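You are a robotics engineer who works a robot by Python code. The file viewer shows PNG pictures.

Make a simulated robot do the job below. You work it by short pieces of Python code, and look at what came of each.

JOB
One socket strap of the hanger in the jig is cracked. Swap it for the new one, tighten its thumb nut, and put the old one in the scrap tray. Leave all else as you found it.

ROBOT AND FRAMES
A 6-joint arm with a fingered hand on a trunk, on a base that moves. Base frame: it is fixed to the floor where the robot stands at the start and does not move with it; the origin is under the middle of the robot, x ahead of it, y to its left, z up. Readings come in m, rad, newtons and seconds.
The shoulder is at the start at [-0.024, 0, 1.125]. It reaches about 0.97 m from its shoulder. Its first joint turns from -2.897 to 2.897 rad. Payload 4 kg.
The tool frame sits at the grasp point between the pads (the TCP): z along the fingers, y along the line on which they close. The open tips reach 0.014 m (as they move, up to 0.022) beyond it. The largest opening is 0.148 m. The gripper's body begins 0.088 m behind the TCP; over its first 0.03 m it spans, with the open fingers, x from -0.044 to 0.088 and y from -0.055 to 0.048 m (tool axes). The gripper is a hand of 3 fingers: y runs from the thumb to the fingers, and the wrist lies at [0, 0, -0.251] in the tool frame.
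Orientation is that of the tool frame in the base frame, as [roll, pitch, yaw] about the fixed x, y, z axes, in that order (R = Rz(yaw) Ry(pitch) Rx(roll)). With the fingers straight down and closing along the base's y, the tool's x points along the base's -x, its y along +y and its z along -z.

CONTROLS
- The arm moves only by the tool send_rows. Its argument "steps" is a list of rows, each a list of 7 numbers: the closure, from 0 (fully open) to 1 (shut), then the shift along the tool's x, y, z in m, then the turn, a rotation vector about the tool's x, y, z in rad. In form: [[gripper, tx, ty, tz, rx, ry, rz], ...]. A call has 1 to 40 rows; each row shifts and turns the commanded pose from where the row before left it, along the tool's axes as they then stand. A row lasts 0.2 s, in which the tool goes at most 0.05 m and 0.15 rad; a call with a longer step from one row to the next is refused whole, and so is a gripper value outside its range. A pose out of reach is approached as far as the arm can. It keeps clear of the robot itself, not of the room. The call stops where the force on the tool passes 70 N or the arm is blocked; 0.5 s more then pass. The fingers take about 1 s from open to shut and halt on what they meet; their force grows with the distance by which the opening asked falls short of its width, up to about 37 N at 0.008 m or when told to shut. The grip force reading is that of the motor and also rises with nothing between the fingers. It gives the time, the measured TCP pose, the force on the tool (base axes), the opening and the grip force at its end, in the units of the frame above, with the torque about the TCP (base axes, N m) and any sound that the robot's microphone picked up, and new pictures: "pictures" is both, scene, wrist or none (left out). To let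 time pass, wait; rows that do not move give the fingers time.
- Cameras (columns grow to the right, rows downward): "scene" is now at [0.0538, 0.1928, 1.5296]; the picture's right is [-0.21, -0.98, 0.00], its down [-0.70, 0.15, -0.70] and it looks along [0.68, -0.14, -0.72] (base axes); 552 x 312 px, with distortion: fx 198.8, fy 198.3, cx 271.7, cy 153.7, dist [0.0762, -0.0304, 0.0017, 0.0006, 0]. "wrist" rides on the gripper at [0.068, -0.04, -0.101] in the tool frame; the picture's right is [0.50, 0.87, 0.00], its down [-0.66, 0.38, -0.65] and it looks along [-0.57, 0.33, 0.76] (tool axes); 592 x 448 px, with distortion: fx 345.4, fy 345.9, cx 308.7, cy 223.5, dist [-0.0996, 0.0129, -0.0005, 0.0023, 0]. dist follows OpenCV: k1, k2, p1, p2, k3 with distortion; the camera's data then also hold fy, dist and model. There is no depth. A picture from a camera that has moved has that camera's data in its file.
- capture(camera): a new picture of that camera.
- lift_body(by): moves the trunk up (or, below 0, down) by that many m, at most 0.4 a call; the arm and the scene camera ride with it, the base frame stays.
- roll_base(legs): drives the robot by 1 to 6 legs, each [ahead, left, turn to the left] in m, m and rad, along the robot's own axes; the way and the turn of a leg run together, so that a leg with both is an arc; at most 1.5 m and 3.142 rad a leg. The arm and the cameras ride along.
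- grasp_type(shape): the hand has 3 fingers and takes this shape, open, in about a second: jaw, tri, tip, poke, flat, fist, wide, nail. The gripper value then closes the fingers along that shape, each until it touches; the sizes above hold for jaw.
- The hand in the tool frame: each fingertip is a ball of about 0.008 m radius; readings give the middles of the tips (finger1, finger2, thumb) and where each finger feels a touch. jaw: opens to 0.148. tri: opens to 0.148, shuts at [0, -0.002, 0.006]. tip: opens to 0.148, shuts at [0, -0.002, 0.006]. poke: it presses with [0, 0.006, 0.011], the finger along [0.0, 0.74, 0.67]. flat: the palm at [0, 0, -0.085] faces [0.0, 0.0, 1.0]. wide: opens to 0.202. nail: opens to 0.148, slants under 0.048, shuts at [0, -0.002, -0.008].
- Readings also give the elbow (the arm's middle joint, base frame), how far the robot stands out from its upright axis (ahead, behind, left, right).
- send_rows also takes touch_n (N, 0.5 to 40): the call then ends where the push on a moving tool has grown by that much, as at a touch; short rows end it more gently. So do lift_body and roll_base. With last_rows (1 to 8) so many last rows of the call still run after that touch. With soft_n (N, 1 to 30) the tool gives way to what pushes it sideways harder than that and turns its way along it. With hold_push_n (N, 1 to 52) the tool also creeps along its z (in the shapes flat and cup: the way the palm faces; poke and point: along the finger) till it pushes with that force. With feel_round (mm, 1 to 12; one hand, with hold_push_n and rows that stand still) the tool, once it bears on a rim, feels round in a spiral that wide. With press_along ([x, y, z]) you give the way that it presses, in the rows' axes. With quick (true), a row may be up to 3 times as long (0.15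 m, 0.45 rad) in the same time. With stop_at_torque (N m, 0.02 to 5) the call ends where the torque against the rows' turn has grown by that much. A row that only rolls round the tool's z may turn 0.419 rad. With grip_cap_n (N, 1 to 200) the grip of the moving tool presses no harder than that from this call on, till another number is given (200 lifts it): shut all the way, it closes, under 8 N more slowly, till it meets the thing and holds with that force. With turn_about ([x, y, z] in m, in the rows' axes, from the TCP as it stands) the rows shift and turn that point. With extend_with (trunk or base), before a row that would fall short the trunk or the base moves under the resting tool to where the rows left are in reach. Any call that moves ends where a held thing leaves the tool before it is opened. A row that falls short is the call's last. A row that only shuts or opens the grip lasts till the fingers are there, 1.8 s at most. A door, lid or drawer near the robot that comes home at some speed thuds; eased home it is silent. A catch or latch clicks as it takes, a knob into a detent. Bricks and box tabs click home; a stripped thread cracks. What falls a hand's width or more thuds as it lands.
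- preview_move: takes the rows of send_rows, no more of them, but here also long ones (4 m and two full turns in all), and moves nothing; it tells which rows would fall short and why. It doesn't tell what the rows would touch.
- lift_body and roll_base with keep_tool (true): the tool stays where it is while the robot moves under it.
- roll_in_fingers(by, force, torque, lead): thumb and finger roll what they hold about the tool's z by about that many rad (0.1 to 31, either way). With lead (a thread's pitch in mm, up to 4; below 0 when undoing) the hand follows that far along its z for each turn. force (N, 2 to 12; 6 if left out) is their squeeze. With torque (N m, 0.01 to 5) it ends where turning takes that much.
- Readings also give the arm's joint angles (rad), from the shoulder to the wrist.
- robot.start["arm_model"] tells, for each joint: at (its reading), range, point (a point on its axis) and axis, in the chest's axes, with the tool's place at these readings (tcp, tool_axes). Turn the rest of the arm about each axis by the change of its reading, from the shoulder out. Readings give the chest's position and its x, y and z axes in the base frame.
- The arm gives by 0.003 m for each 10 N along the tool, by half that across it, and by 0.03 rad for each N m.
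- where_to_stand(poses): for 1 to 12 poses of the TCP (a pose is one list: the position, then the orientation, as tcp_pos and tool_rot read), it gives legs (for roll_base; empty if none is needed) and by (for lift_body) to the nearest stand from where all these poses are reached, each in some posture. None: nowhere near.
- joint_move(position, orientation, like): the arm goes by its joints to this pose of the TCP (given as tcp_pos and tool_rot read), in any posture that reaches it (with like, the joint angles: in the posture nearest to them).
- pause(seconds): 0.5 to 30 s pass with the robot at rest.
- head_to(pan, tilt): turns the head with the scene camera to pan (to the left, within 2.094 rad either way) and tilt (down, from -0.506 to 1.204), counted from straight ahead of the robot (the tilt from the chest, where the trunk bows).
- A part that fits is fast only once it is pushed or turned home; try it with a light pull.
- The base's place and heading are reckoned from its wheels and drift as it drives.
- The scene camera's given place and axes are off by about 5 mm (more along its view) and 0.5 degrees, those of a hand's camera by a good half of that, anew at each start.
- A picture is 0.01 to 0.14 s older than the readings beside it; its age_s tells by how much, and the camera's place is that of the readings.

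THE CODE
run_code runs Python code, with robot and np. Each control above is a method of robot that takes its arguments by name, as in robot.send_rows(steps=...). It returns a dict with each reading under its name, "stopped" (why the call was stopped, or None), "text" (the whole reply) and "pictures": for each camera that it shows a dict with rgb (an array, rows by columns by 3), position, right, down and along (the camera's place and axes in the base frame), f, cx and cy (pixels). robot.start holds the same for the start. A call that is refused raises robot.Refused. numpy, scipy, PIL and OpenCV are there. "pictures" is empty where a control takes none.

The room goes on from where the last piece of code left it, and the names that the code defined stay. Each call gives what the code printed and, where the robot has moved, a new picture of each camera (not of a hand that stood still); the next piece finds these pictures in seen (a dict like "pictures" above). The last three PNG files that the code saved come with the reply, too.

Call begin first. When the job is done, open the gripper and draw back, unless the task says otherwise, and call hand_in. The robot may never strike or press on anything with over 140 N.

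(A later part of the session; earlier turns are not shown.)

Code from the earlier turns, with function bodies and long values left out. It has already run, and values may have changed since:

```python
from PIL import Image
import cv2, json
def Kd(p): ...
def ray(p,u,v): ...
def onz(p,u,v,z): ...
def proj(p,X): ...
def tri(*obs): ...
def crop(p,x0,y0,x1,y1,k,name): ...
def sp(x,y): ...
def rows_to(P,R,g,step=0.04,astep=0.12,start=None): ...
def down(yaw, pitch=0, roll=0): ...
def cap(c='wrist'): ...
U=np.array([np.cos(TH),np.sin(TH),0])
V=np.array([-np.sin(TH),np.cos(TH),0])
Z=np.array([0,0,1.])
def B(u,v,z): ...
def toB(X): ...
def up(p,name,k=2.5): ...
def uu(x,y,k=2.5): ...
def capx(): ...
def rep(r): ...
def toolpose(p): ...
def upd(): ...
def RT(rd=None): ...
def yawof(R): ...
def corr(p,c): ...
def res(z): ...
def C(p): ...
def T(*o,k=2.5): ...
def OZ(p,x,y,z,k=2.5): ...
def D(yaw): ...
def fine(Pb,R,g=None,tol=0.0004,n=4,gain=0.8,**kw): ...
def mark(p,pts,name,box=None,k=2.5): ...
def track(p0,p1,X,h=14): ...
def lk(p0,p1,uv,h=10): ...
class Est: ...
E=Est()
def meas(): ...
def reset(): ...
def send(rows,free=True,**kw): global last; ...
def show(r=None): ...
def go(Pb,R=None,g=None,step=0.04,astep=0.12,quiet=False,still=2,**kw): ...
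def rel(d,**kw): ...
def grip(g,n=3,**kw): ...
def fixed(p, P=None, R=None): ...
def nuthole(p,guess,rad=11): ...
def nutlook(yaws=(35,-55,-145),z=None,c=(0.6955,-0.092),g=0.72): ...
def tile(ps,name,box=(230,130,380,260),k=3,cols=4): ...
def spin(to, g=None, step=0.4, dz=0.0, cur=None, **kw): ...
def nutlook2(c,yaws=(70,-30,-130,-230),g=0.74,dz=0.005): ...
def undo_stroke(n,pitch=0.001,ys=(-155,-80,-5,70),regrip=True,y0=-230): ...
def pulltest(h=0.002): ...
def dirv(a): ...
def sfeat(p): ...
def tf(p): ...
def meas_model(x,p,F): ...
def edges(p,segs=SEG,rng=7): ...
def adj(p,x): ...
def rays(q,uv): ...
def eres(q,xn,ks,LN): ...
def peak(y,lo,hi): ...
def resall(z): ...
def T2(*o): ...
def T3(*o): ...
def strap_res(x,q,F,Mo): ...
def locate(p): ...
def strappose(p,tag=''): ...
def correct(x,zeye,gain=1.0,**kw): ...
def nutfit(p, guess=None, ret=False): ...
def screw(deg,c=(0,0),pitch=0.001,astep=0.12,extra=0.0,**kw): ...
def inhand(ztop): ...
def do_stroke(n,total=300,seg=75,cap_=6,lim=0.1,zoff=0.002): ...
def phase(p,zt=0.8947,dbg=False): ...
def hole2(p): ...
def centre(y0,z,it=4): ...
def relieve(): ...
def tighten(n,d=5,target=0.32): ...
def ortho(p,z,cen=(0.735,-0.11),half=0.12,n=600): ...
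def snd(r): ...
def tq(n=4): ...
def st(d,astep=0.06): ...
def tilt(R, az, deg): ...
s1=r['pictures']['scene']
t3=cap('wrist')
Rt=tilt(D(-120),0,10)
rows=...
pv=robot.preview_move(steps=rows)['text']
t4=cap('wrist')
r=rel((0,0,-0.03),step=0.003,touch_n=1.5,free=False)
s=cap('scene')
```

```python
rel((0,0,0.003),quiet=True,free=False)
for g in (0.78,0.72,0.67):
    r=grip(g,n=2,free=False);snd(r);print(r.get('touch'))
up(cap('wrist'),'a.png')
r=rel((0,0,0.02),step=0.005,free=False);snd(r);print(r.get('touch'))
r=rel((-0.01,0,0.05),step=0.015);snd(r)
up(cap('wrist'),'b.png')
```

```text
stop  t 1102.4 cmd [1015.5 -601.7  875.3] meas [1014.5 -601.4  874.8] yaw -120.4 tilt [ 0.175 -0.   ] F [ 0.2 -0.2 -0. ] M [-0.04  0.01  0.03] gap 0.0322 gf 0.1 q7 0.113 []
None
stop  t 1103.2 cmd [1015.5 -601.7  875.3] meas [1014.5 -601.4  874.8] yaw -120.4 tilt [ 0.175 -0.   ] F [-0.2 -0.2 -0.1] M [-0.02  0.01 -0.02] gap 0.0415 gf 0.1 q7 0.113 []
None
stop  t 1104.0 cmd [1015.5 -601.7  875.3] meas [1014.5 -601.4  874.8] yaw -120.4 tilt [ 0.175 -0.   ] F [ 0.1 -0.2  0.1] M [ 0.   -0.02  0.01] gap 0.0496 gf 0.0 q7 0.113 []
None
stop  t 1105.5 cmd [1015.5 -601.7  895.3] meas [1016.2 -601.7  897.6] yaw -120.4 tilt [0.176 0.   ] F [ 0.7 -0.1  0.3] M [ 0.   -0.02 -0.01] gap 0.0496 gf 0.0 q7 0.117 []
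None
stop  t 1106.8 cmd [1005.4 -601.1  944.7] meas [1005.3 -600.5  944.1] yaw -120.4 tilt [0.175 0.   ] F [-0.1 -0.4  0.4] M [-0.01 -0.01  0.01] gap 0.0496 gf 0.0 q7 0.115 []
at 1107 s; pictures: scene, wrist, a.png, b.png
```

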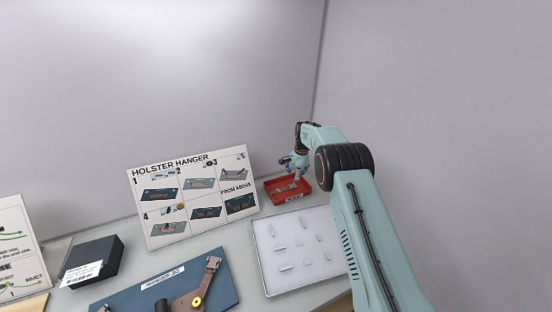

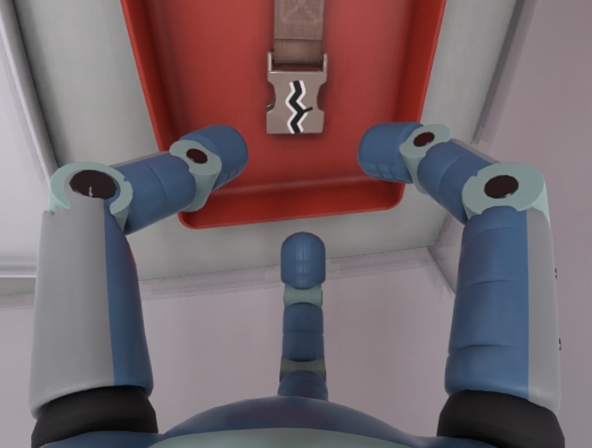

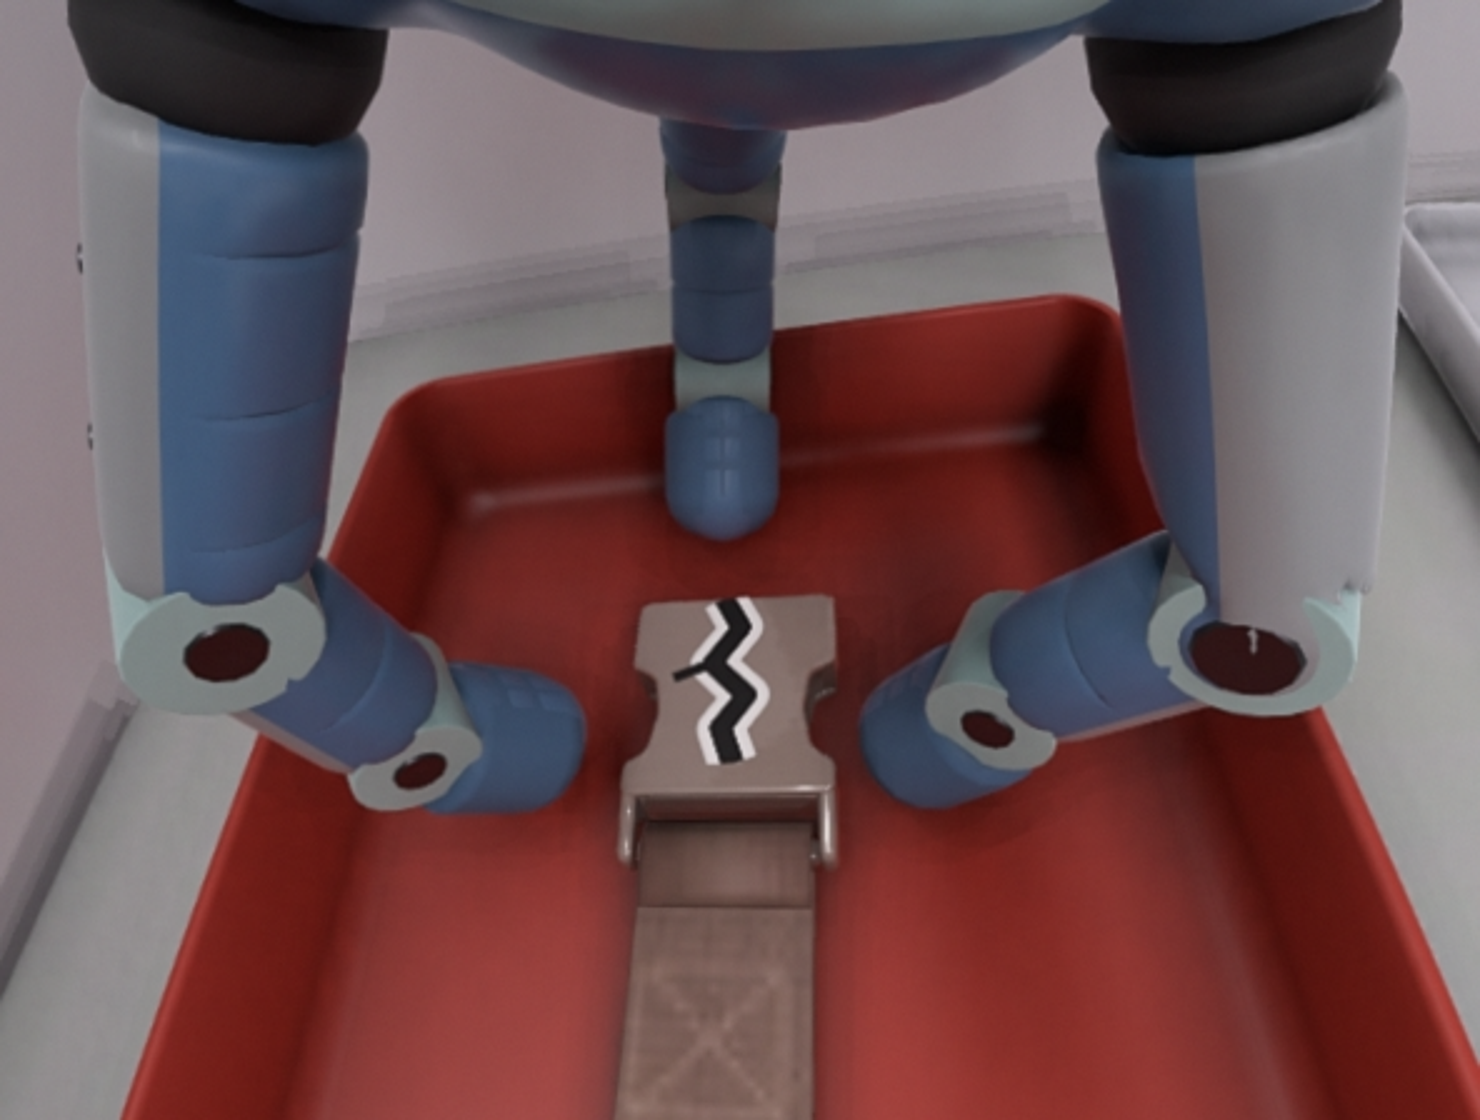

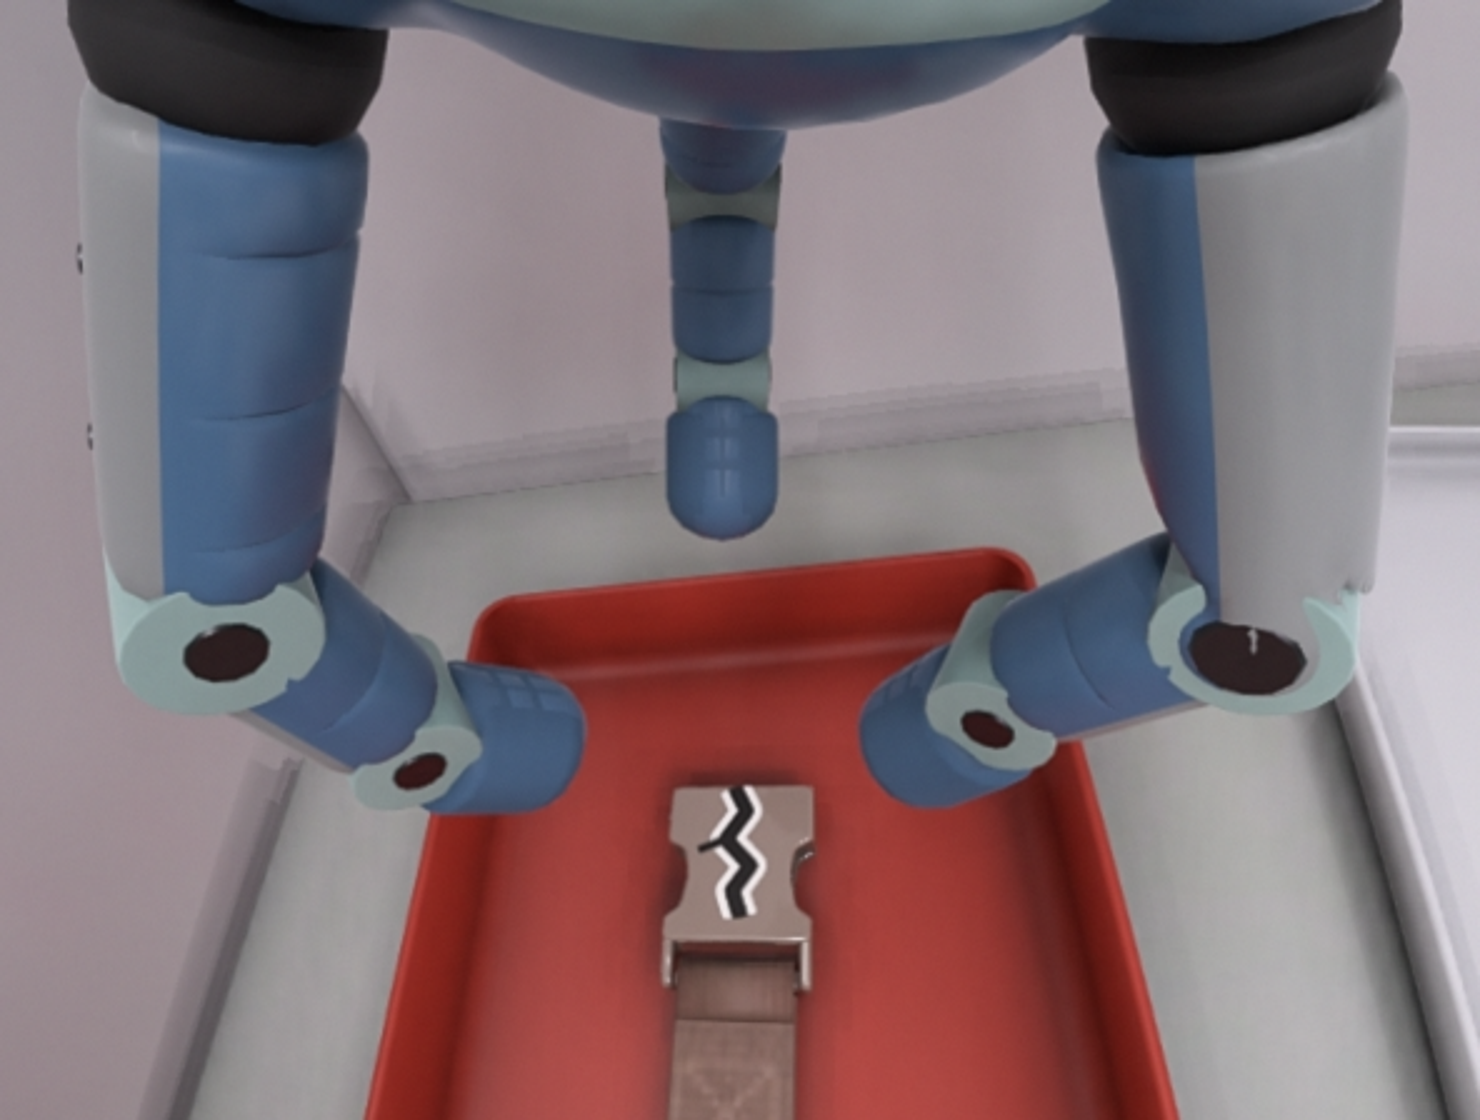

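```python
r=go((0.88,-0.57,1.00),D(-100),g=0.3,step=0.03,quiet=True)
r=go((0.90,-0.56,1.00),D(-32),g=0.0,step=0.03)
t5=cap('wrist');up(t5,'a.png')
r=go((0.76,-0.45,1.02),D(-30),g=0.0,step=0.04,quiet=True)
r=go((0.66,-0.20,1.02),D(-30),g=0.0,step=0.04)
j1=cap('wrist');up(j1,'b.png')
```

```text
stop  t 1111.3 cmd [ 900.3 -560.3 1000.4] meas [ 900.8 -561.  1001.2] yaw -31.8 tilt [-0.003 -0.002] F [ 0.  -0.4 -0.2] M [ 0.    0.   -0.03] gap 0.148 gf 0.0 q7 -1.374 []
stop  t 1114.8 cmd [ 660.4 -199.6 1020.3] meas [ 661.3 -198.8 1021. ] yaw -29.9 tilt [ 0.    -0.002] F [-0.6  0.9 -0. ] M [-0.04  0.05  0.02] gap 0.148 gf 0.1 q7 -0.499 []
at 1115 s; pictures: scene, wrist, a.png, b.png
```

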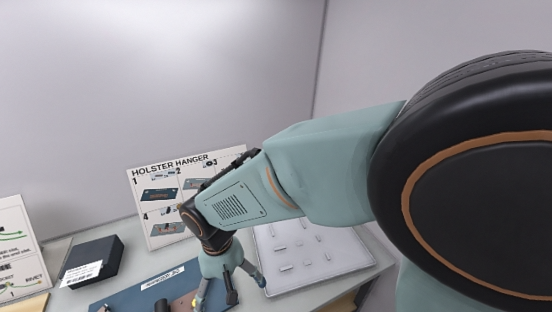

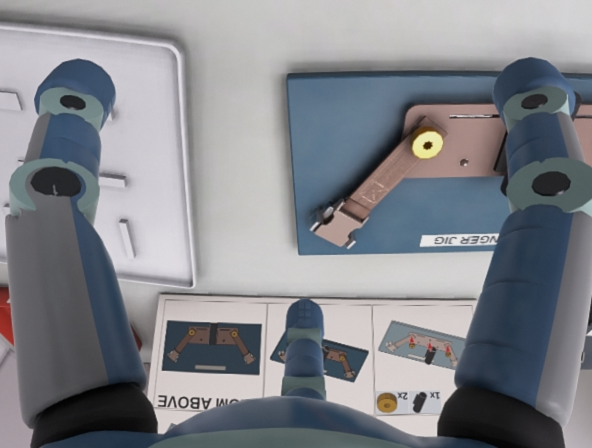

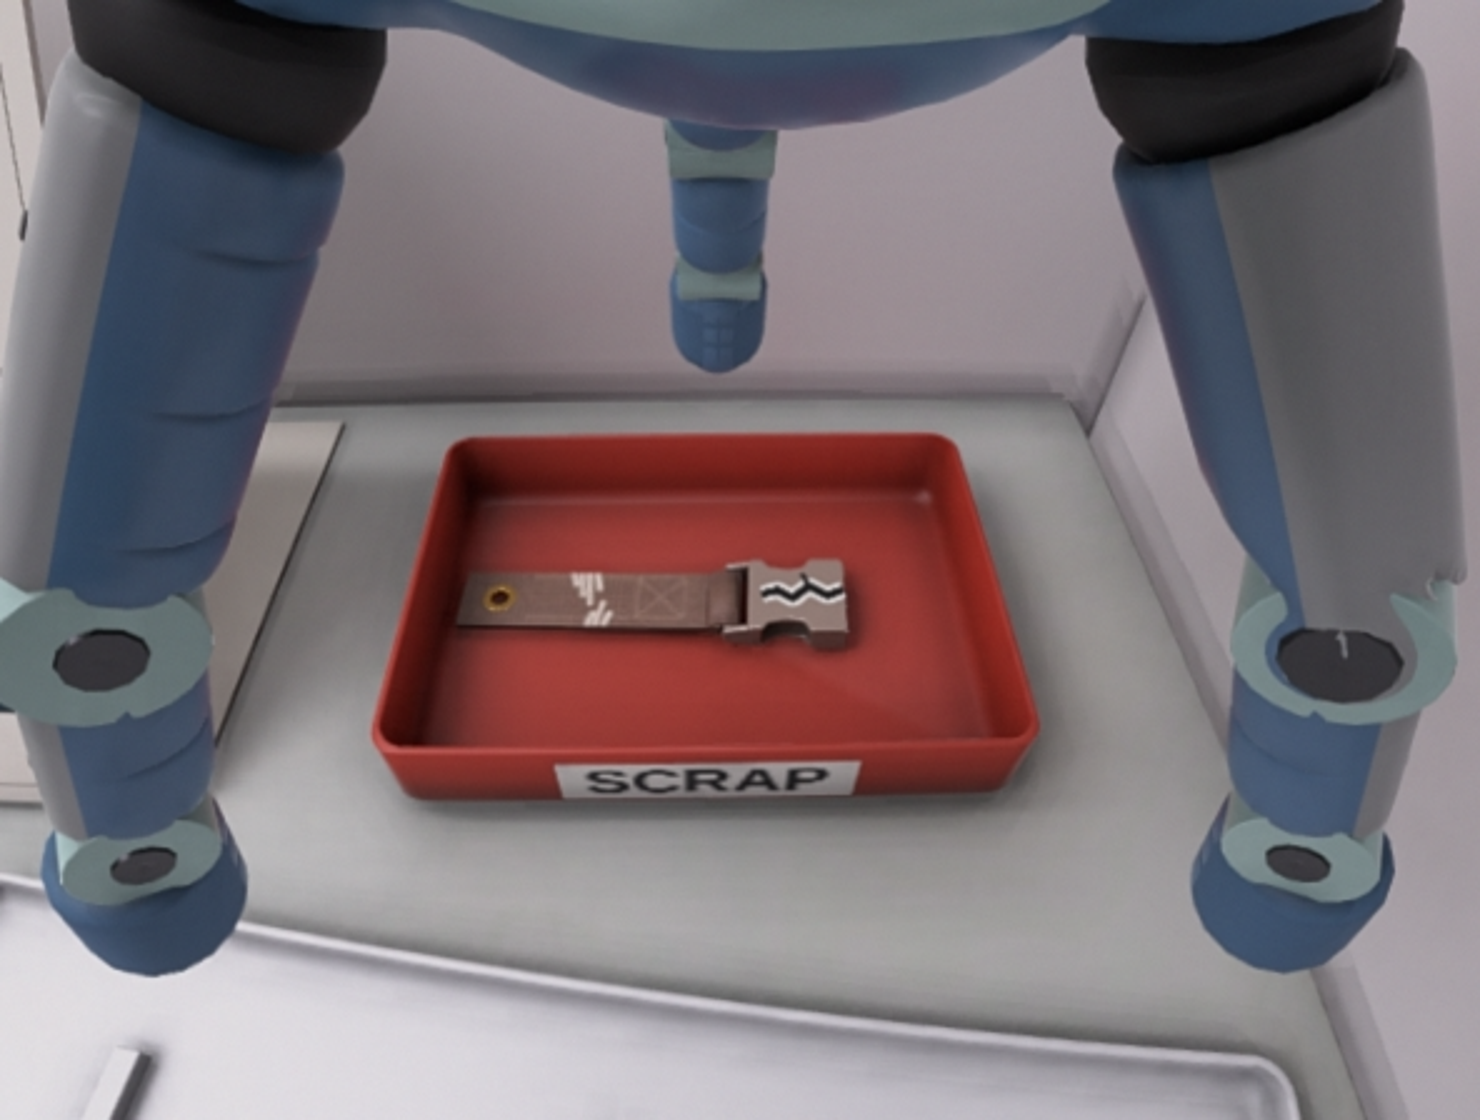

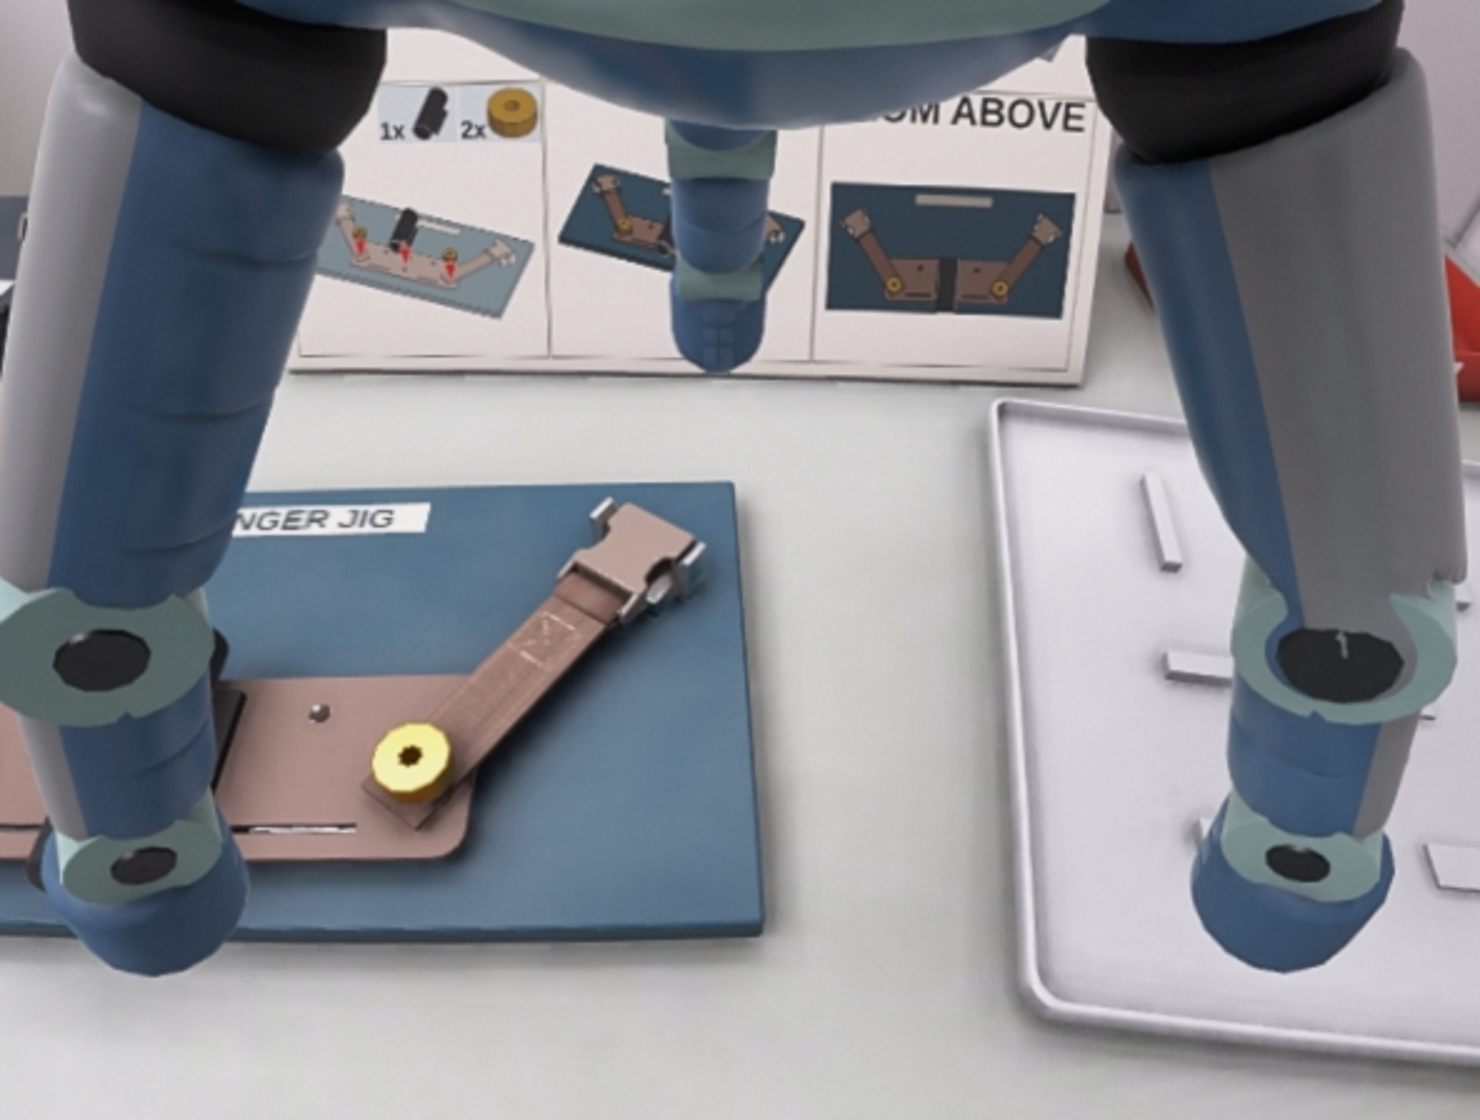

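```python
print('jig FR',OZ(j1,763,921,0.8646),'BR',OZ(j1,733,482,0.8646),'nut',OZ(j1,411,756,0.8935),'tray rim',OZ(j1,1012,800,0.866),'card foot',OZ(j1,1080,385,0.851))
r=go((0.72,-0.25,0.94),D(0),g=0.9,step=0.03,grip_cap_n=5);print(r['fingertips'])
r=go((0.72,-0.25,0.885),D(0),g=0.95,step=0.015)
r=go((0.72,-0.248,0.8672),D(0),g=0.95,step=0.004,touch_n=2.0);print(r['fingertips'],r.get('touch'))
up(cap('wrist'),'a.png')
```

```text
jig FR [ 0.6672 -0.2127  0.8646] BR [ 0.8549 -0.2069  0.8646] nut [ 0.7063 -0.1064  0.8935] tray rim [ 0.7045 -0.2957  0.866 ] card foot [ 0.9436 -0.3925  0.851 ]
stop  t 1116.6 cmd [ 720.  -250.3  939.9] meas [ 719.9 -250.8  939.6] yaw 0.0 tilt [-0.002 -0.003] F [ 0.1 -0.3 -0.1] M [-0.03  0.01  0.01] gap 0.0417 gf 0.1 q7 -1.225 []
[[0.0207, 0.0119, 0.0056], [-0.0204, 0.0125, 0.0054], [-0.0003, -0.0348, 0.0062]]
stop  t 1118.0 cmd [ 720.  -250.2  885.3] meas [ 720.  -250.6  886. ] yaw 0.0 tilt [ 0.    -0.004] F [ 0.3 -0.4 -0.8] M [-0.02 -0.03  0.  ] gap 0.0081 gf 0.1 q7 -1.208 []
stop  t 1119.6 cmd [ 719.8 -247.8  867.5] meas [ 719.2 -247.1  868.2] yaw -0.1 tilt [0.003 0.006] F [-0.3  0.2 -0. ] M [ 0.01  0.01 -0.02] gap 0.0081 gf 0.1 q7 -1.208 []
[[0.0097, 0.0059, 0.0064], [-0.0093, 0.0059, 0.0059], [0.0006, -0.0122, 0.0058]] None
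at 1120 s; pictures: scene, wrist, a.png
```

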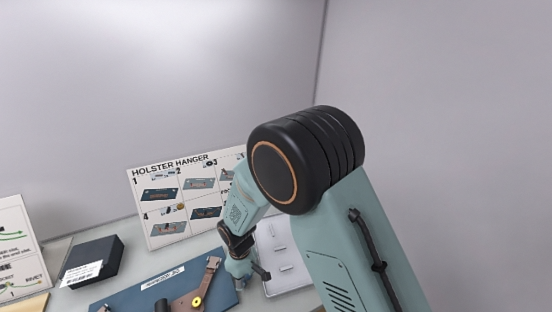

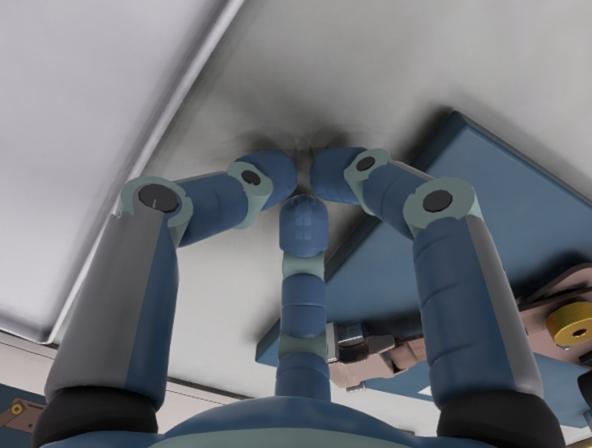

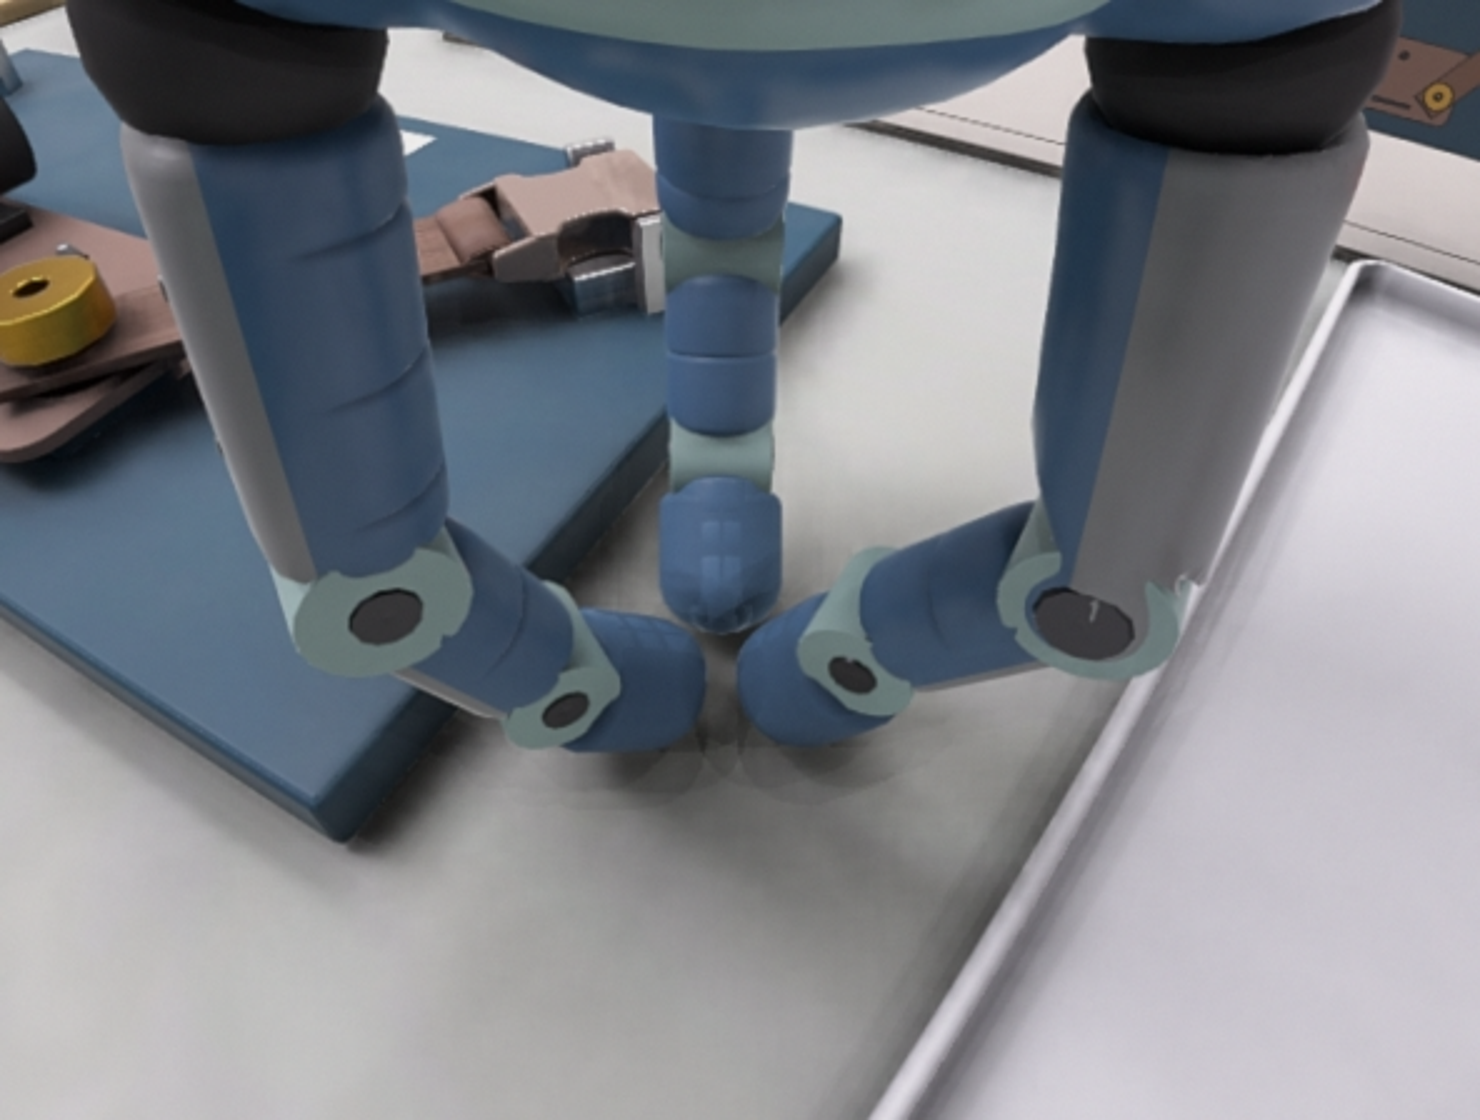

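```python
r=rel((0,0.024,0),step=0.003,touch_n=2.0,free=False);snd(r);print(r.get('touch'))
if r['stopped']:
    r=rel((-0.002,0.009,0),step=0.002,touch_n=14.0,free=False);snd(r);print(r.get('touch'),r['fingertips'])
j2=cap('wrist');up(j2,'a.png')
```

```text
stop stopped in row 9: the force on the tool changed by as much as was aske t 1122.0 cmd [ 719.4 -229.7  867.7] meas [ 719.4 -229.7  867.7] yaw 0.0 tilt [0.004 0.004] F [ 0.  -1.6  1. ] M [0.02 0.04 0.06] gap 0.0078 gf 0.1 q7 -1.159 []
[[0.019, 0.0161, 0.0024], None, None]
stop stopped in row 7: the force on the tool changed by as much as was aske t 1124.3 cmd [ 718.3 -228.   870.2] meas [ 718.3 -228.   870.2] yaw 0.0 tilt [0.003 0.005] F [  1.3 -13.9   4.3] M [-0.02 -0.01  0.04] gap 0.0073 gf 0.0 q7 -1.148 []
[[0.0141, 0.0133, 0.0052], [-0.0139, 0.0144, 0.0057], None] [[0.0094, 0.0052, 0.0053], [-0.0088, 0.0061, 0.0061], [0.0006, -0.0122, 0.0058]]
at 1124 s; pictures: scene, wrist, a.png
```

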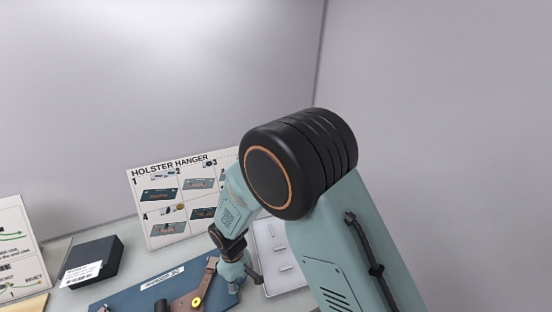

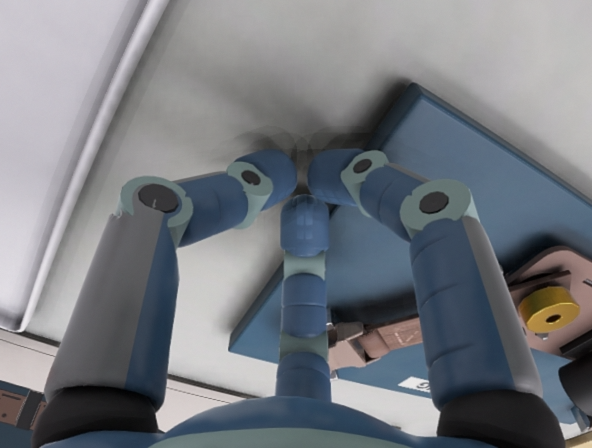

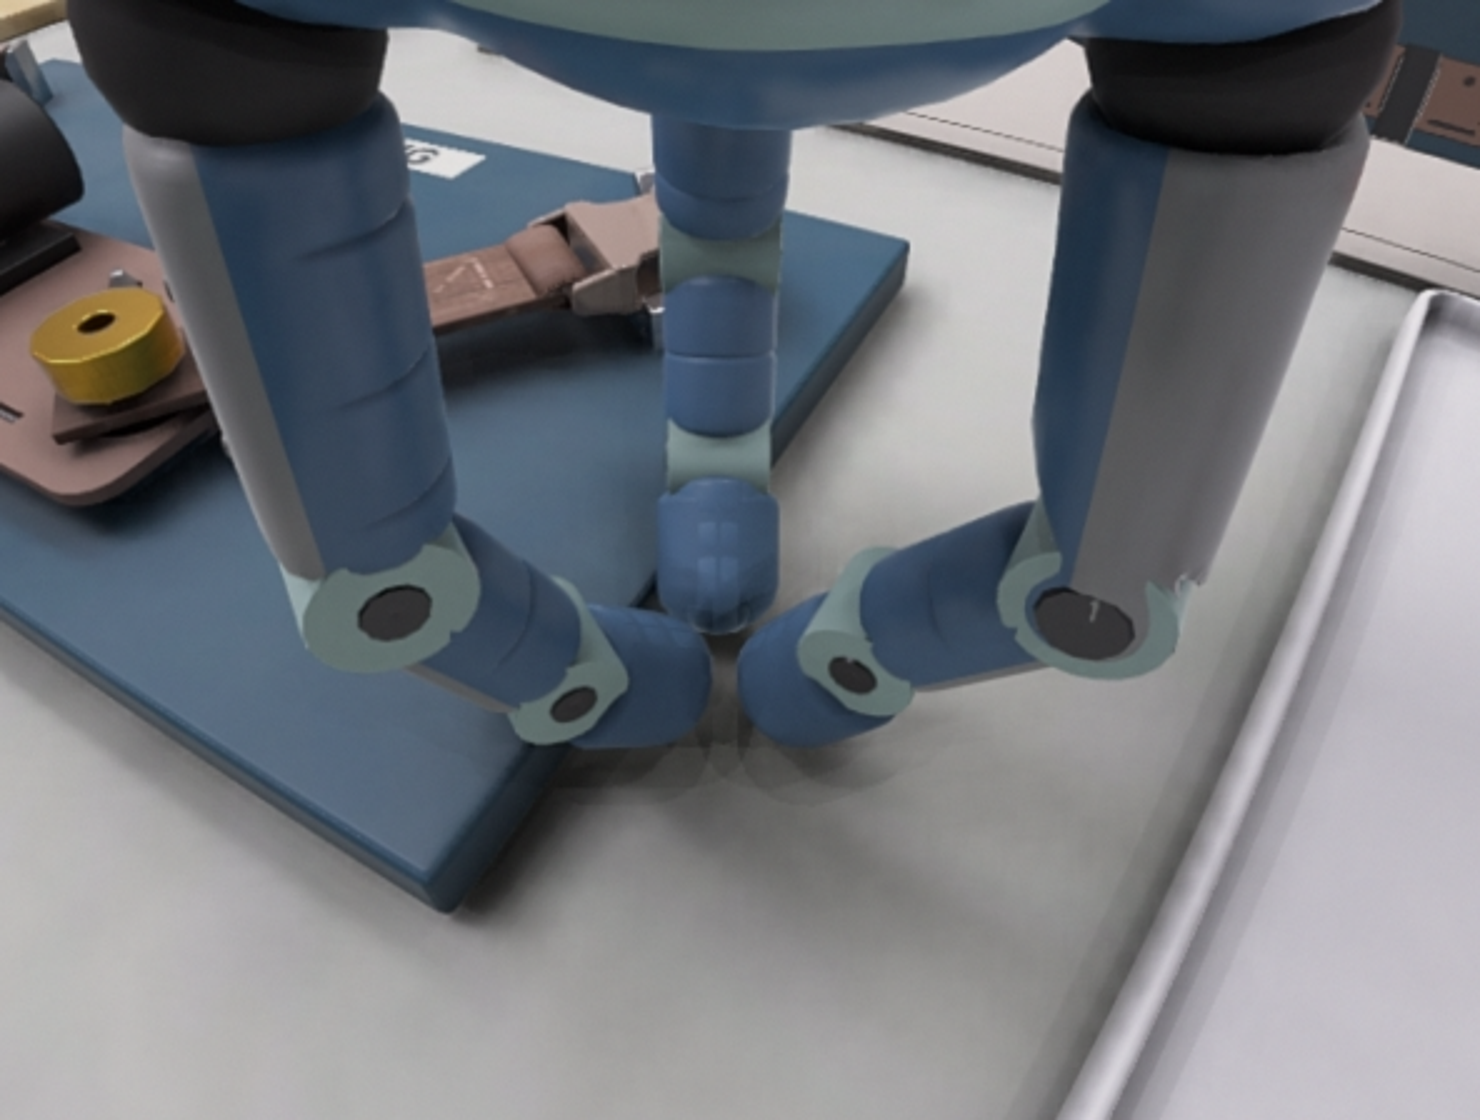

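```python
r=rel((0,-0.015,0),step=0.004,free=False);snd(r)
r=rel((0,0,0.08),step=0.02)
r=go((0.62,-0.12,1.05),D(-30),g=0.0,step=0.04)
j3=cap('wrist');up(j3,'a.png')
s0=robot.start['pictures']['scene'];w0=robot.start['pictures'].get('wrist')
def orth2(p,z,cen=(0.8,-0.15),hu=0.25,hv=0.4,k=1800,wrist=False):
    q=C(fixed(p,P=toolpose(p)[0])) if wrist else p
    gu=np.arange(-hu,hu,1/k);gv=np.arange(-hv,hv,1/k)
    uu_,vv_=np.meshgrid(cen[0]-gu,cen[1]-gv,indexing='ij')
    X=uu_[...,None]*U+vv_[...,None]*V+z*Z
    uv=proj(q,X.reshape(-1,3)).reshape(*uu_.shape,2).astype(np.float32)
    return cv2.remap(p['rgb'],uv[...,0],uv[...,1],cv2.INTER_CUBIC)
Image.fromarray(orth2(s0,0.858)).save('b.png')
Image.fromarray(orth2(s1,0.858)).save('c.png')
```

```text
stop  t 1126.0 cmd [ 718.3 -243.   870.2] meas [ 718.2 -237.5  868.6] yaw -0.0 tilt [0.002 0.003] F [ 0.5 -1.4  1.5] M [ 0.03 -0.01  0.  ] gap 0.0081 gf 0.1 q7 -1.185 []
stop  t 1127.3 cmd [ 718.8 -241.2  950. ] meas [ 719.4 -239.4  949.9] yaw 0.1 tilt [0.003 0.004] F [ 0.2 -0.   0.7] M [-0.   -0.01  0.02] gap 0.0081 gf 0.0 q7 -1.206 []
stop  t 1128.9 cmd [ 619.9 -119.2 1049.3] meas [ 619.7 -117.6 1047.8] yaw -30.0 tilt [-0.    -0.002] F [-0.5  0.4  0.1] M [ 0.04 -0.01 -0.03] gap 0.1474 gf 0.0 q7 -0.234 []
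at 1129 s; pictures: scene, wrist, a.png, b.png, c.png
```

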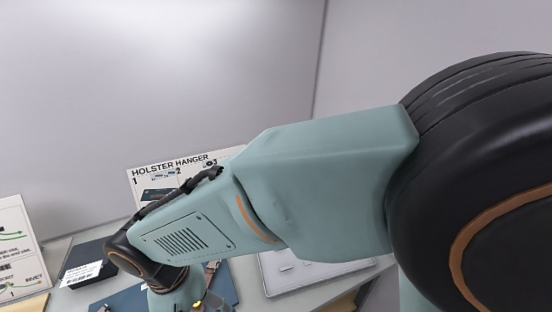

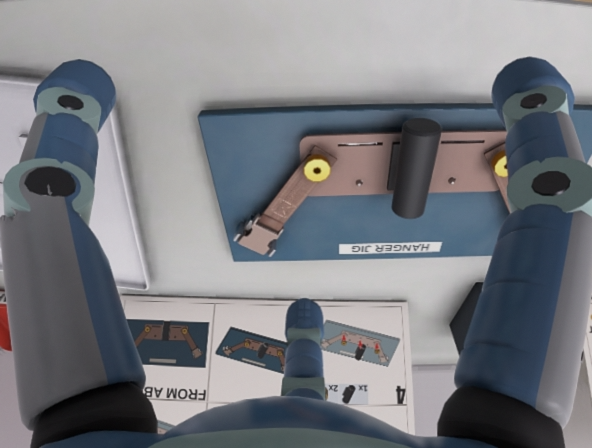

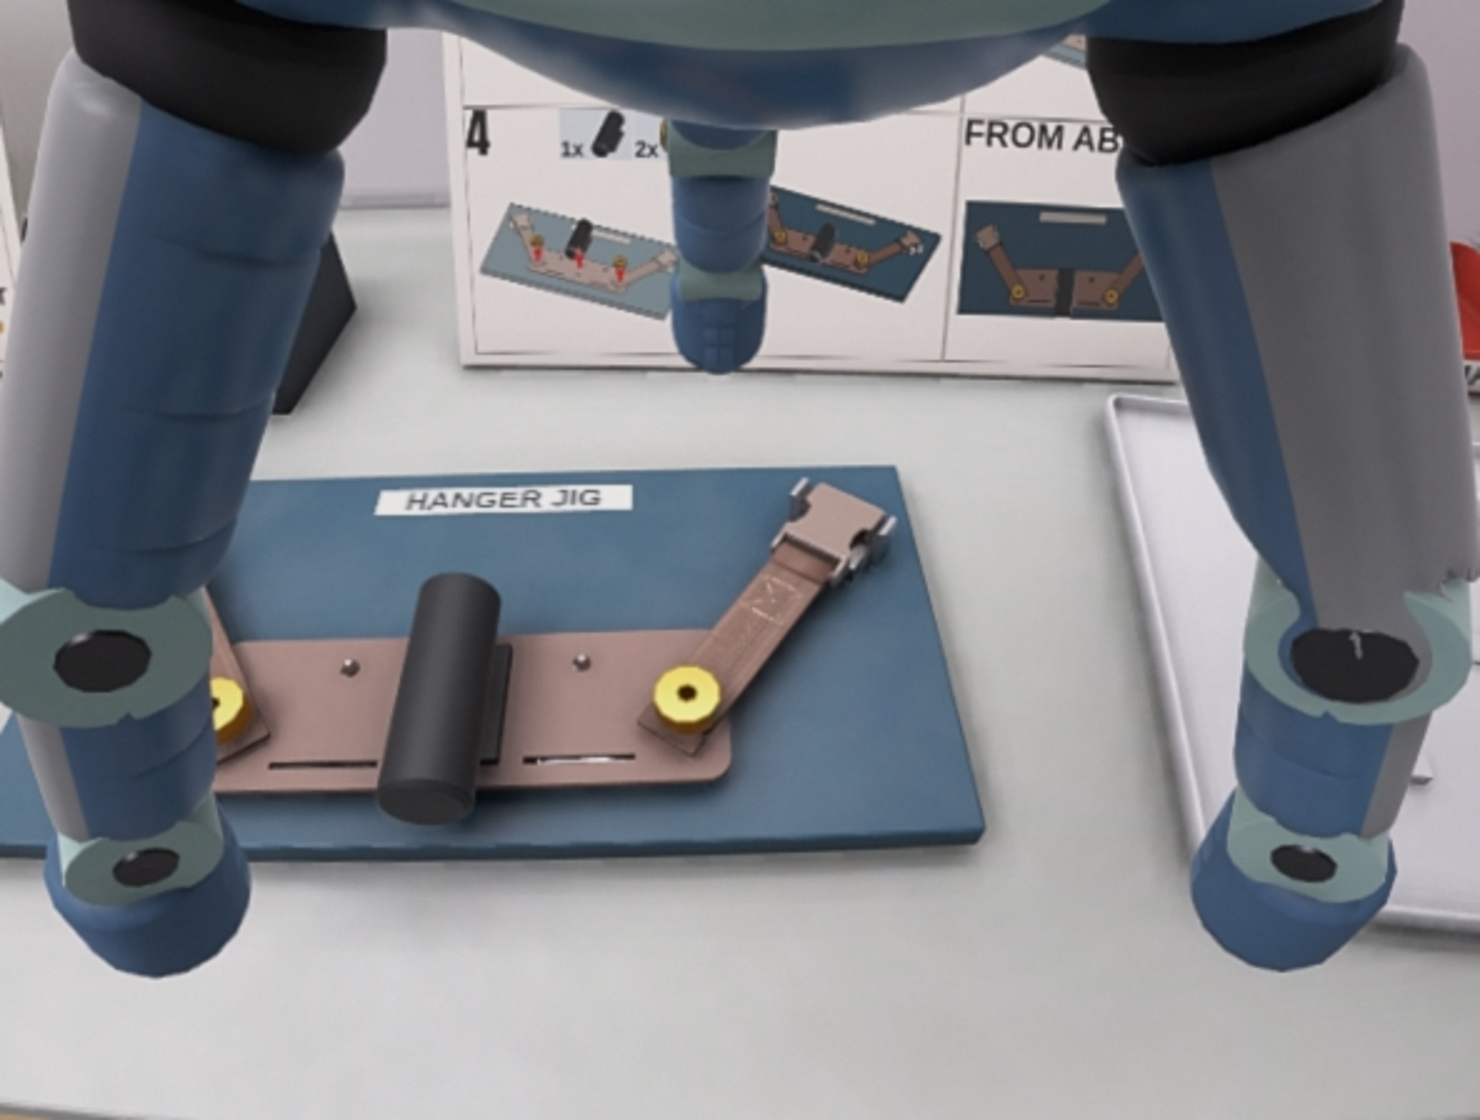

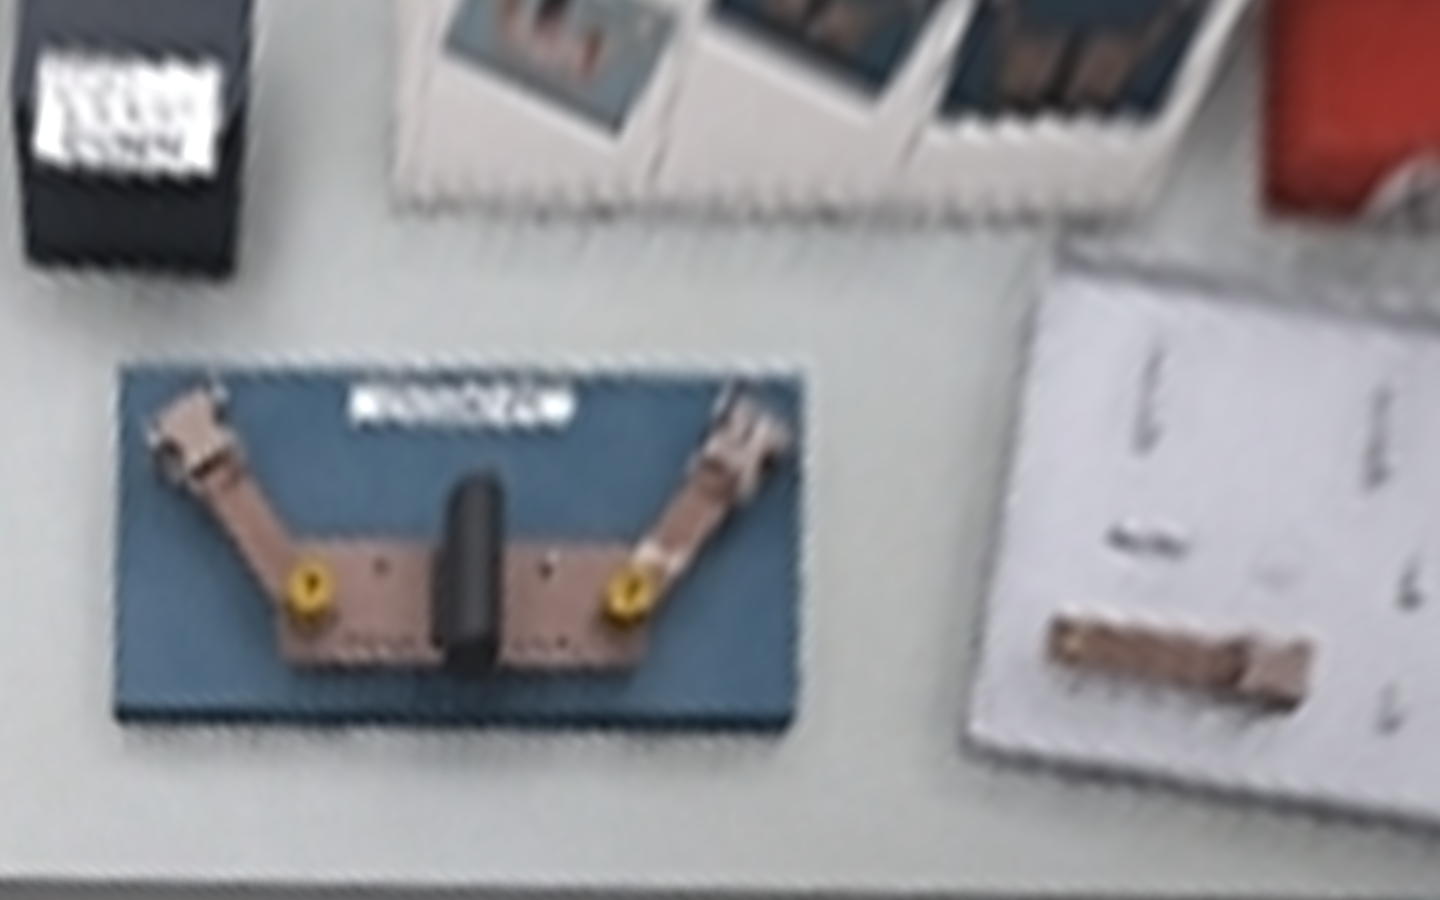

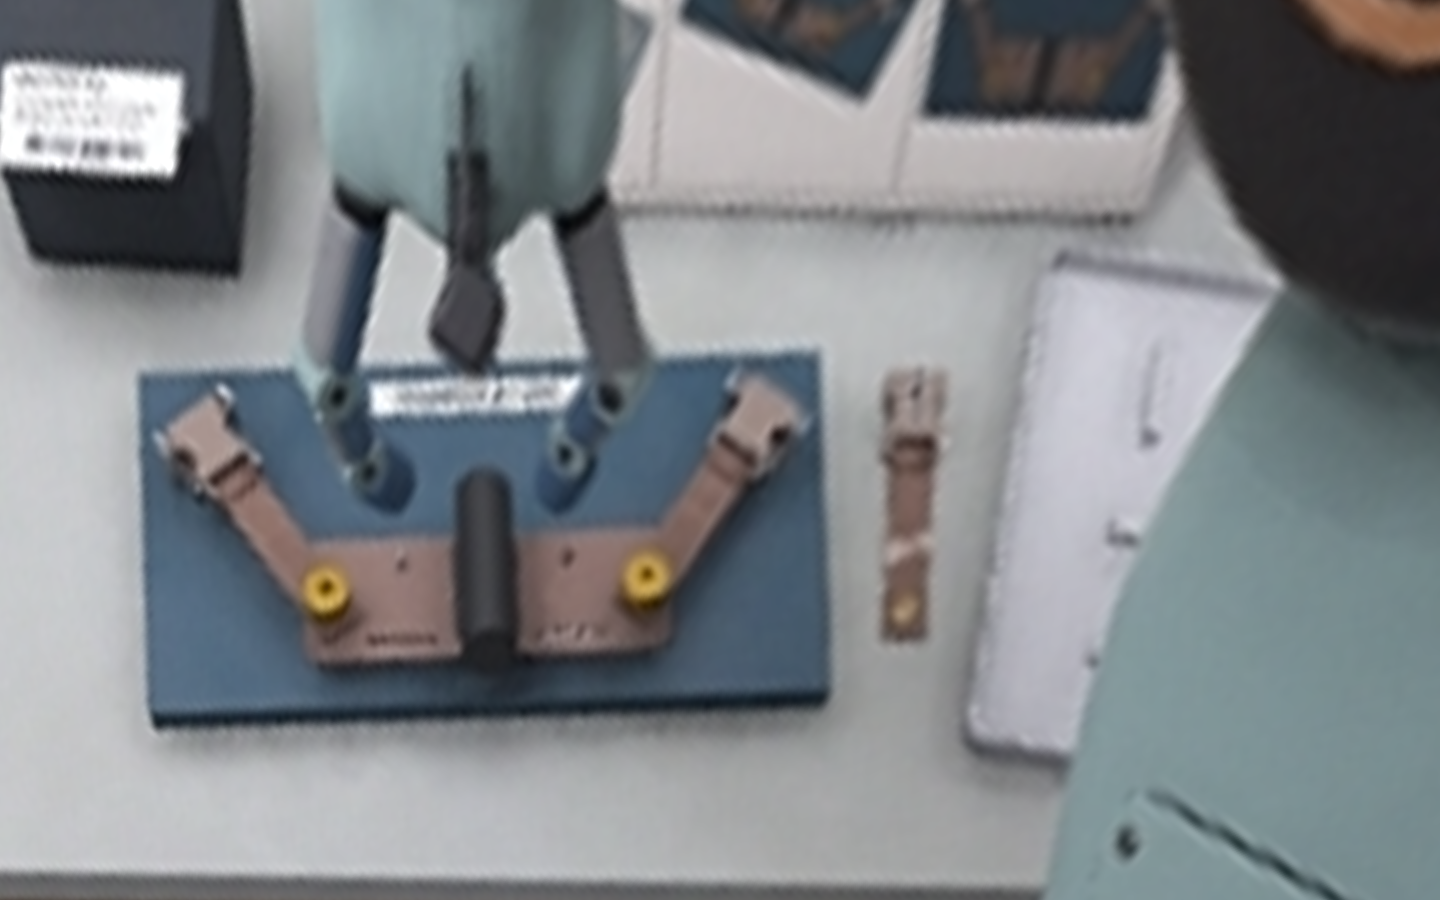

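```python
r=go((0.64,-0.02,1.02),D(-30),g=0.0,step=0.04)
f1=cap('wrist');up(f1,'a.png')
r=go((0.64,-0.10,1.10),D(-30),g=0.0,step=0.04)
r=robot.roll_base(legs=[[-0.22,0.06,0.0]]);last=r;print(r['stopped']);snd(r);reset()
r=go((0.40,-0.40,1.08),D(-30),g=0.0,step=0.04)
r=robot.head_to(pan=-0.15,tilt=0.7);last=r
r=robot.pause(seconds=2);print(r['text'])
s=cap('scene');Image.fromarray(cv2.resize(s['rgb'],None,fx=2.5,fy=2.5,interpolation=cv2.INTER_CUBIC)).save('b.png')
```

```text
stop  t 1130.1 cmd [ 639.6  -20.2 1019.2] meas [ 638.8  -20.6 1017.5] yaw -29.9 tilt [-0.002 -0.003] F [ 0.4  0.4 -0.2] M [-0.01  0.   -0.01] gap 0.1475 gf 0.0 q7 -0.105 []
stop  t 1131.3 cmd [ 640.   -99.3 1099.3] meas [ 640.1  -98.  1098. ] yaw -29.8 tilt [-0.002 -0.001] F [ 0.2 -0.7  0.2] M [ 0.01 -0.02  0.04] gap 0.1475 gf 0.2 q7 -0.248 []
None
stop  t 1135.9 cmd [ 399.1 -398.6 1080.5] meas [ 398.2 -397.2 1081. ] yaw -30.0 tilt [-0.001  0.003] F [ 0.  -0.7  0.2] M [ 0.01 -0.01 -0.04] gap 0.1475 gf 0.1 q7 -1.398 []
time: 1139.1
tcp_pos: [0.4851, -0.2845, 1.0812]
tool_rot: [3.14, -0.001, 2.872]
wrist_force: [1.0, -0.1, 0.5]
mean force: [0.19, 0.0, 0.09]
moment: [0.0, 0.03, 0.02]
finger_gap: 0.1475
grasp_force: 0.1
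shape: tip
fingertips: [[0.0713, 0.0407, 0.0058], [-0.0707, 0.0405, 0.006], [-0.0001, -0.0825, 0.0064]]
joint angles: [0.342, -0.213, 0.0, 2.278, 0.058, 0.955, -1.396]
elbow: [0.1807, -0.2595, 1.5033]
trunk travel left (down, up): [-0.275, 0.042]
robot x, y, heading: [0.1995, -0.2689, 0.275]
stands out: [0.361, 0.278, 0.346, 0.26]
chest position: [0.1491, -0.2826, 1.1292]
chest axes: [[0.9532, 0.2719, -0.1322], [-0.2743, 0.9616, 0.0], [0.1272, 0.0363, 0.9912]]
head pan, tilt: [-0.148, 0.7]
at 1139 s; pictures: scene, wrist, a.png, b.png
```

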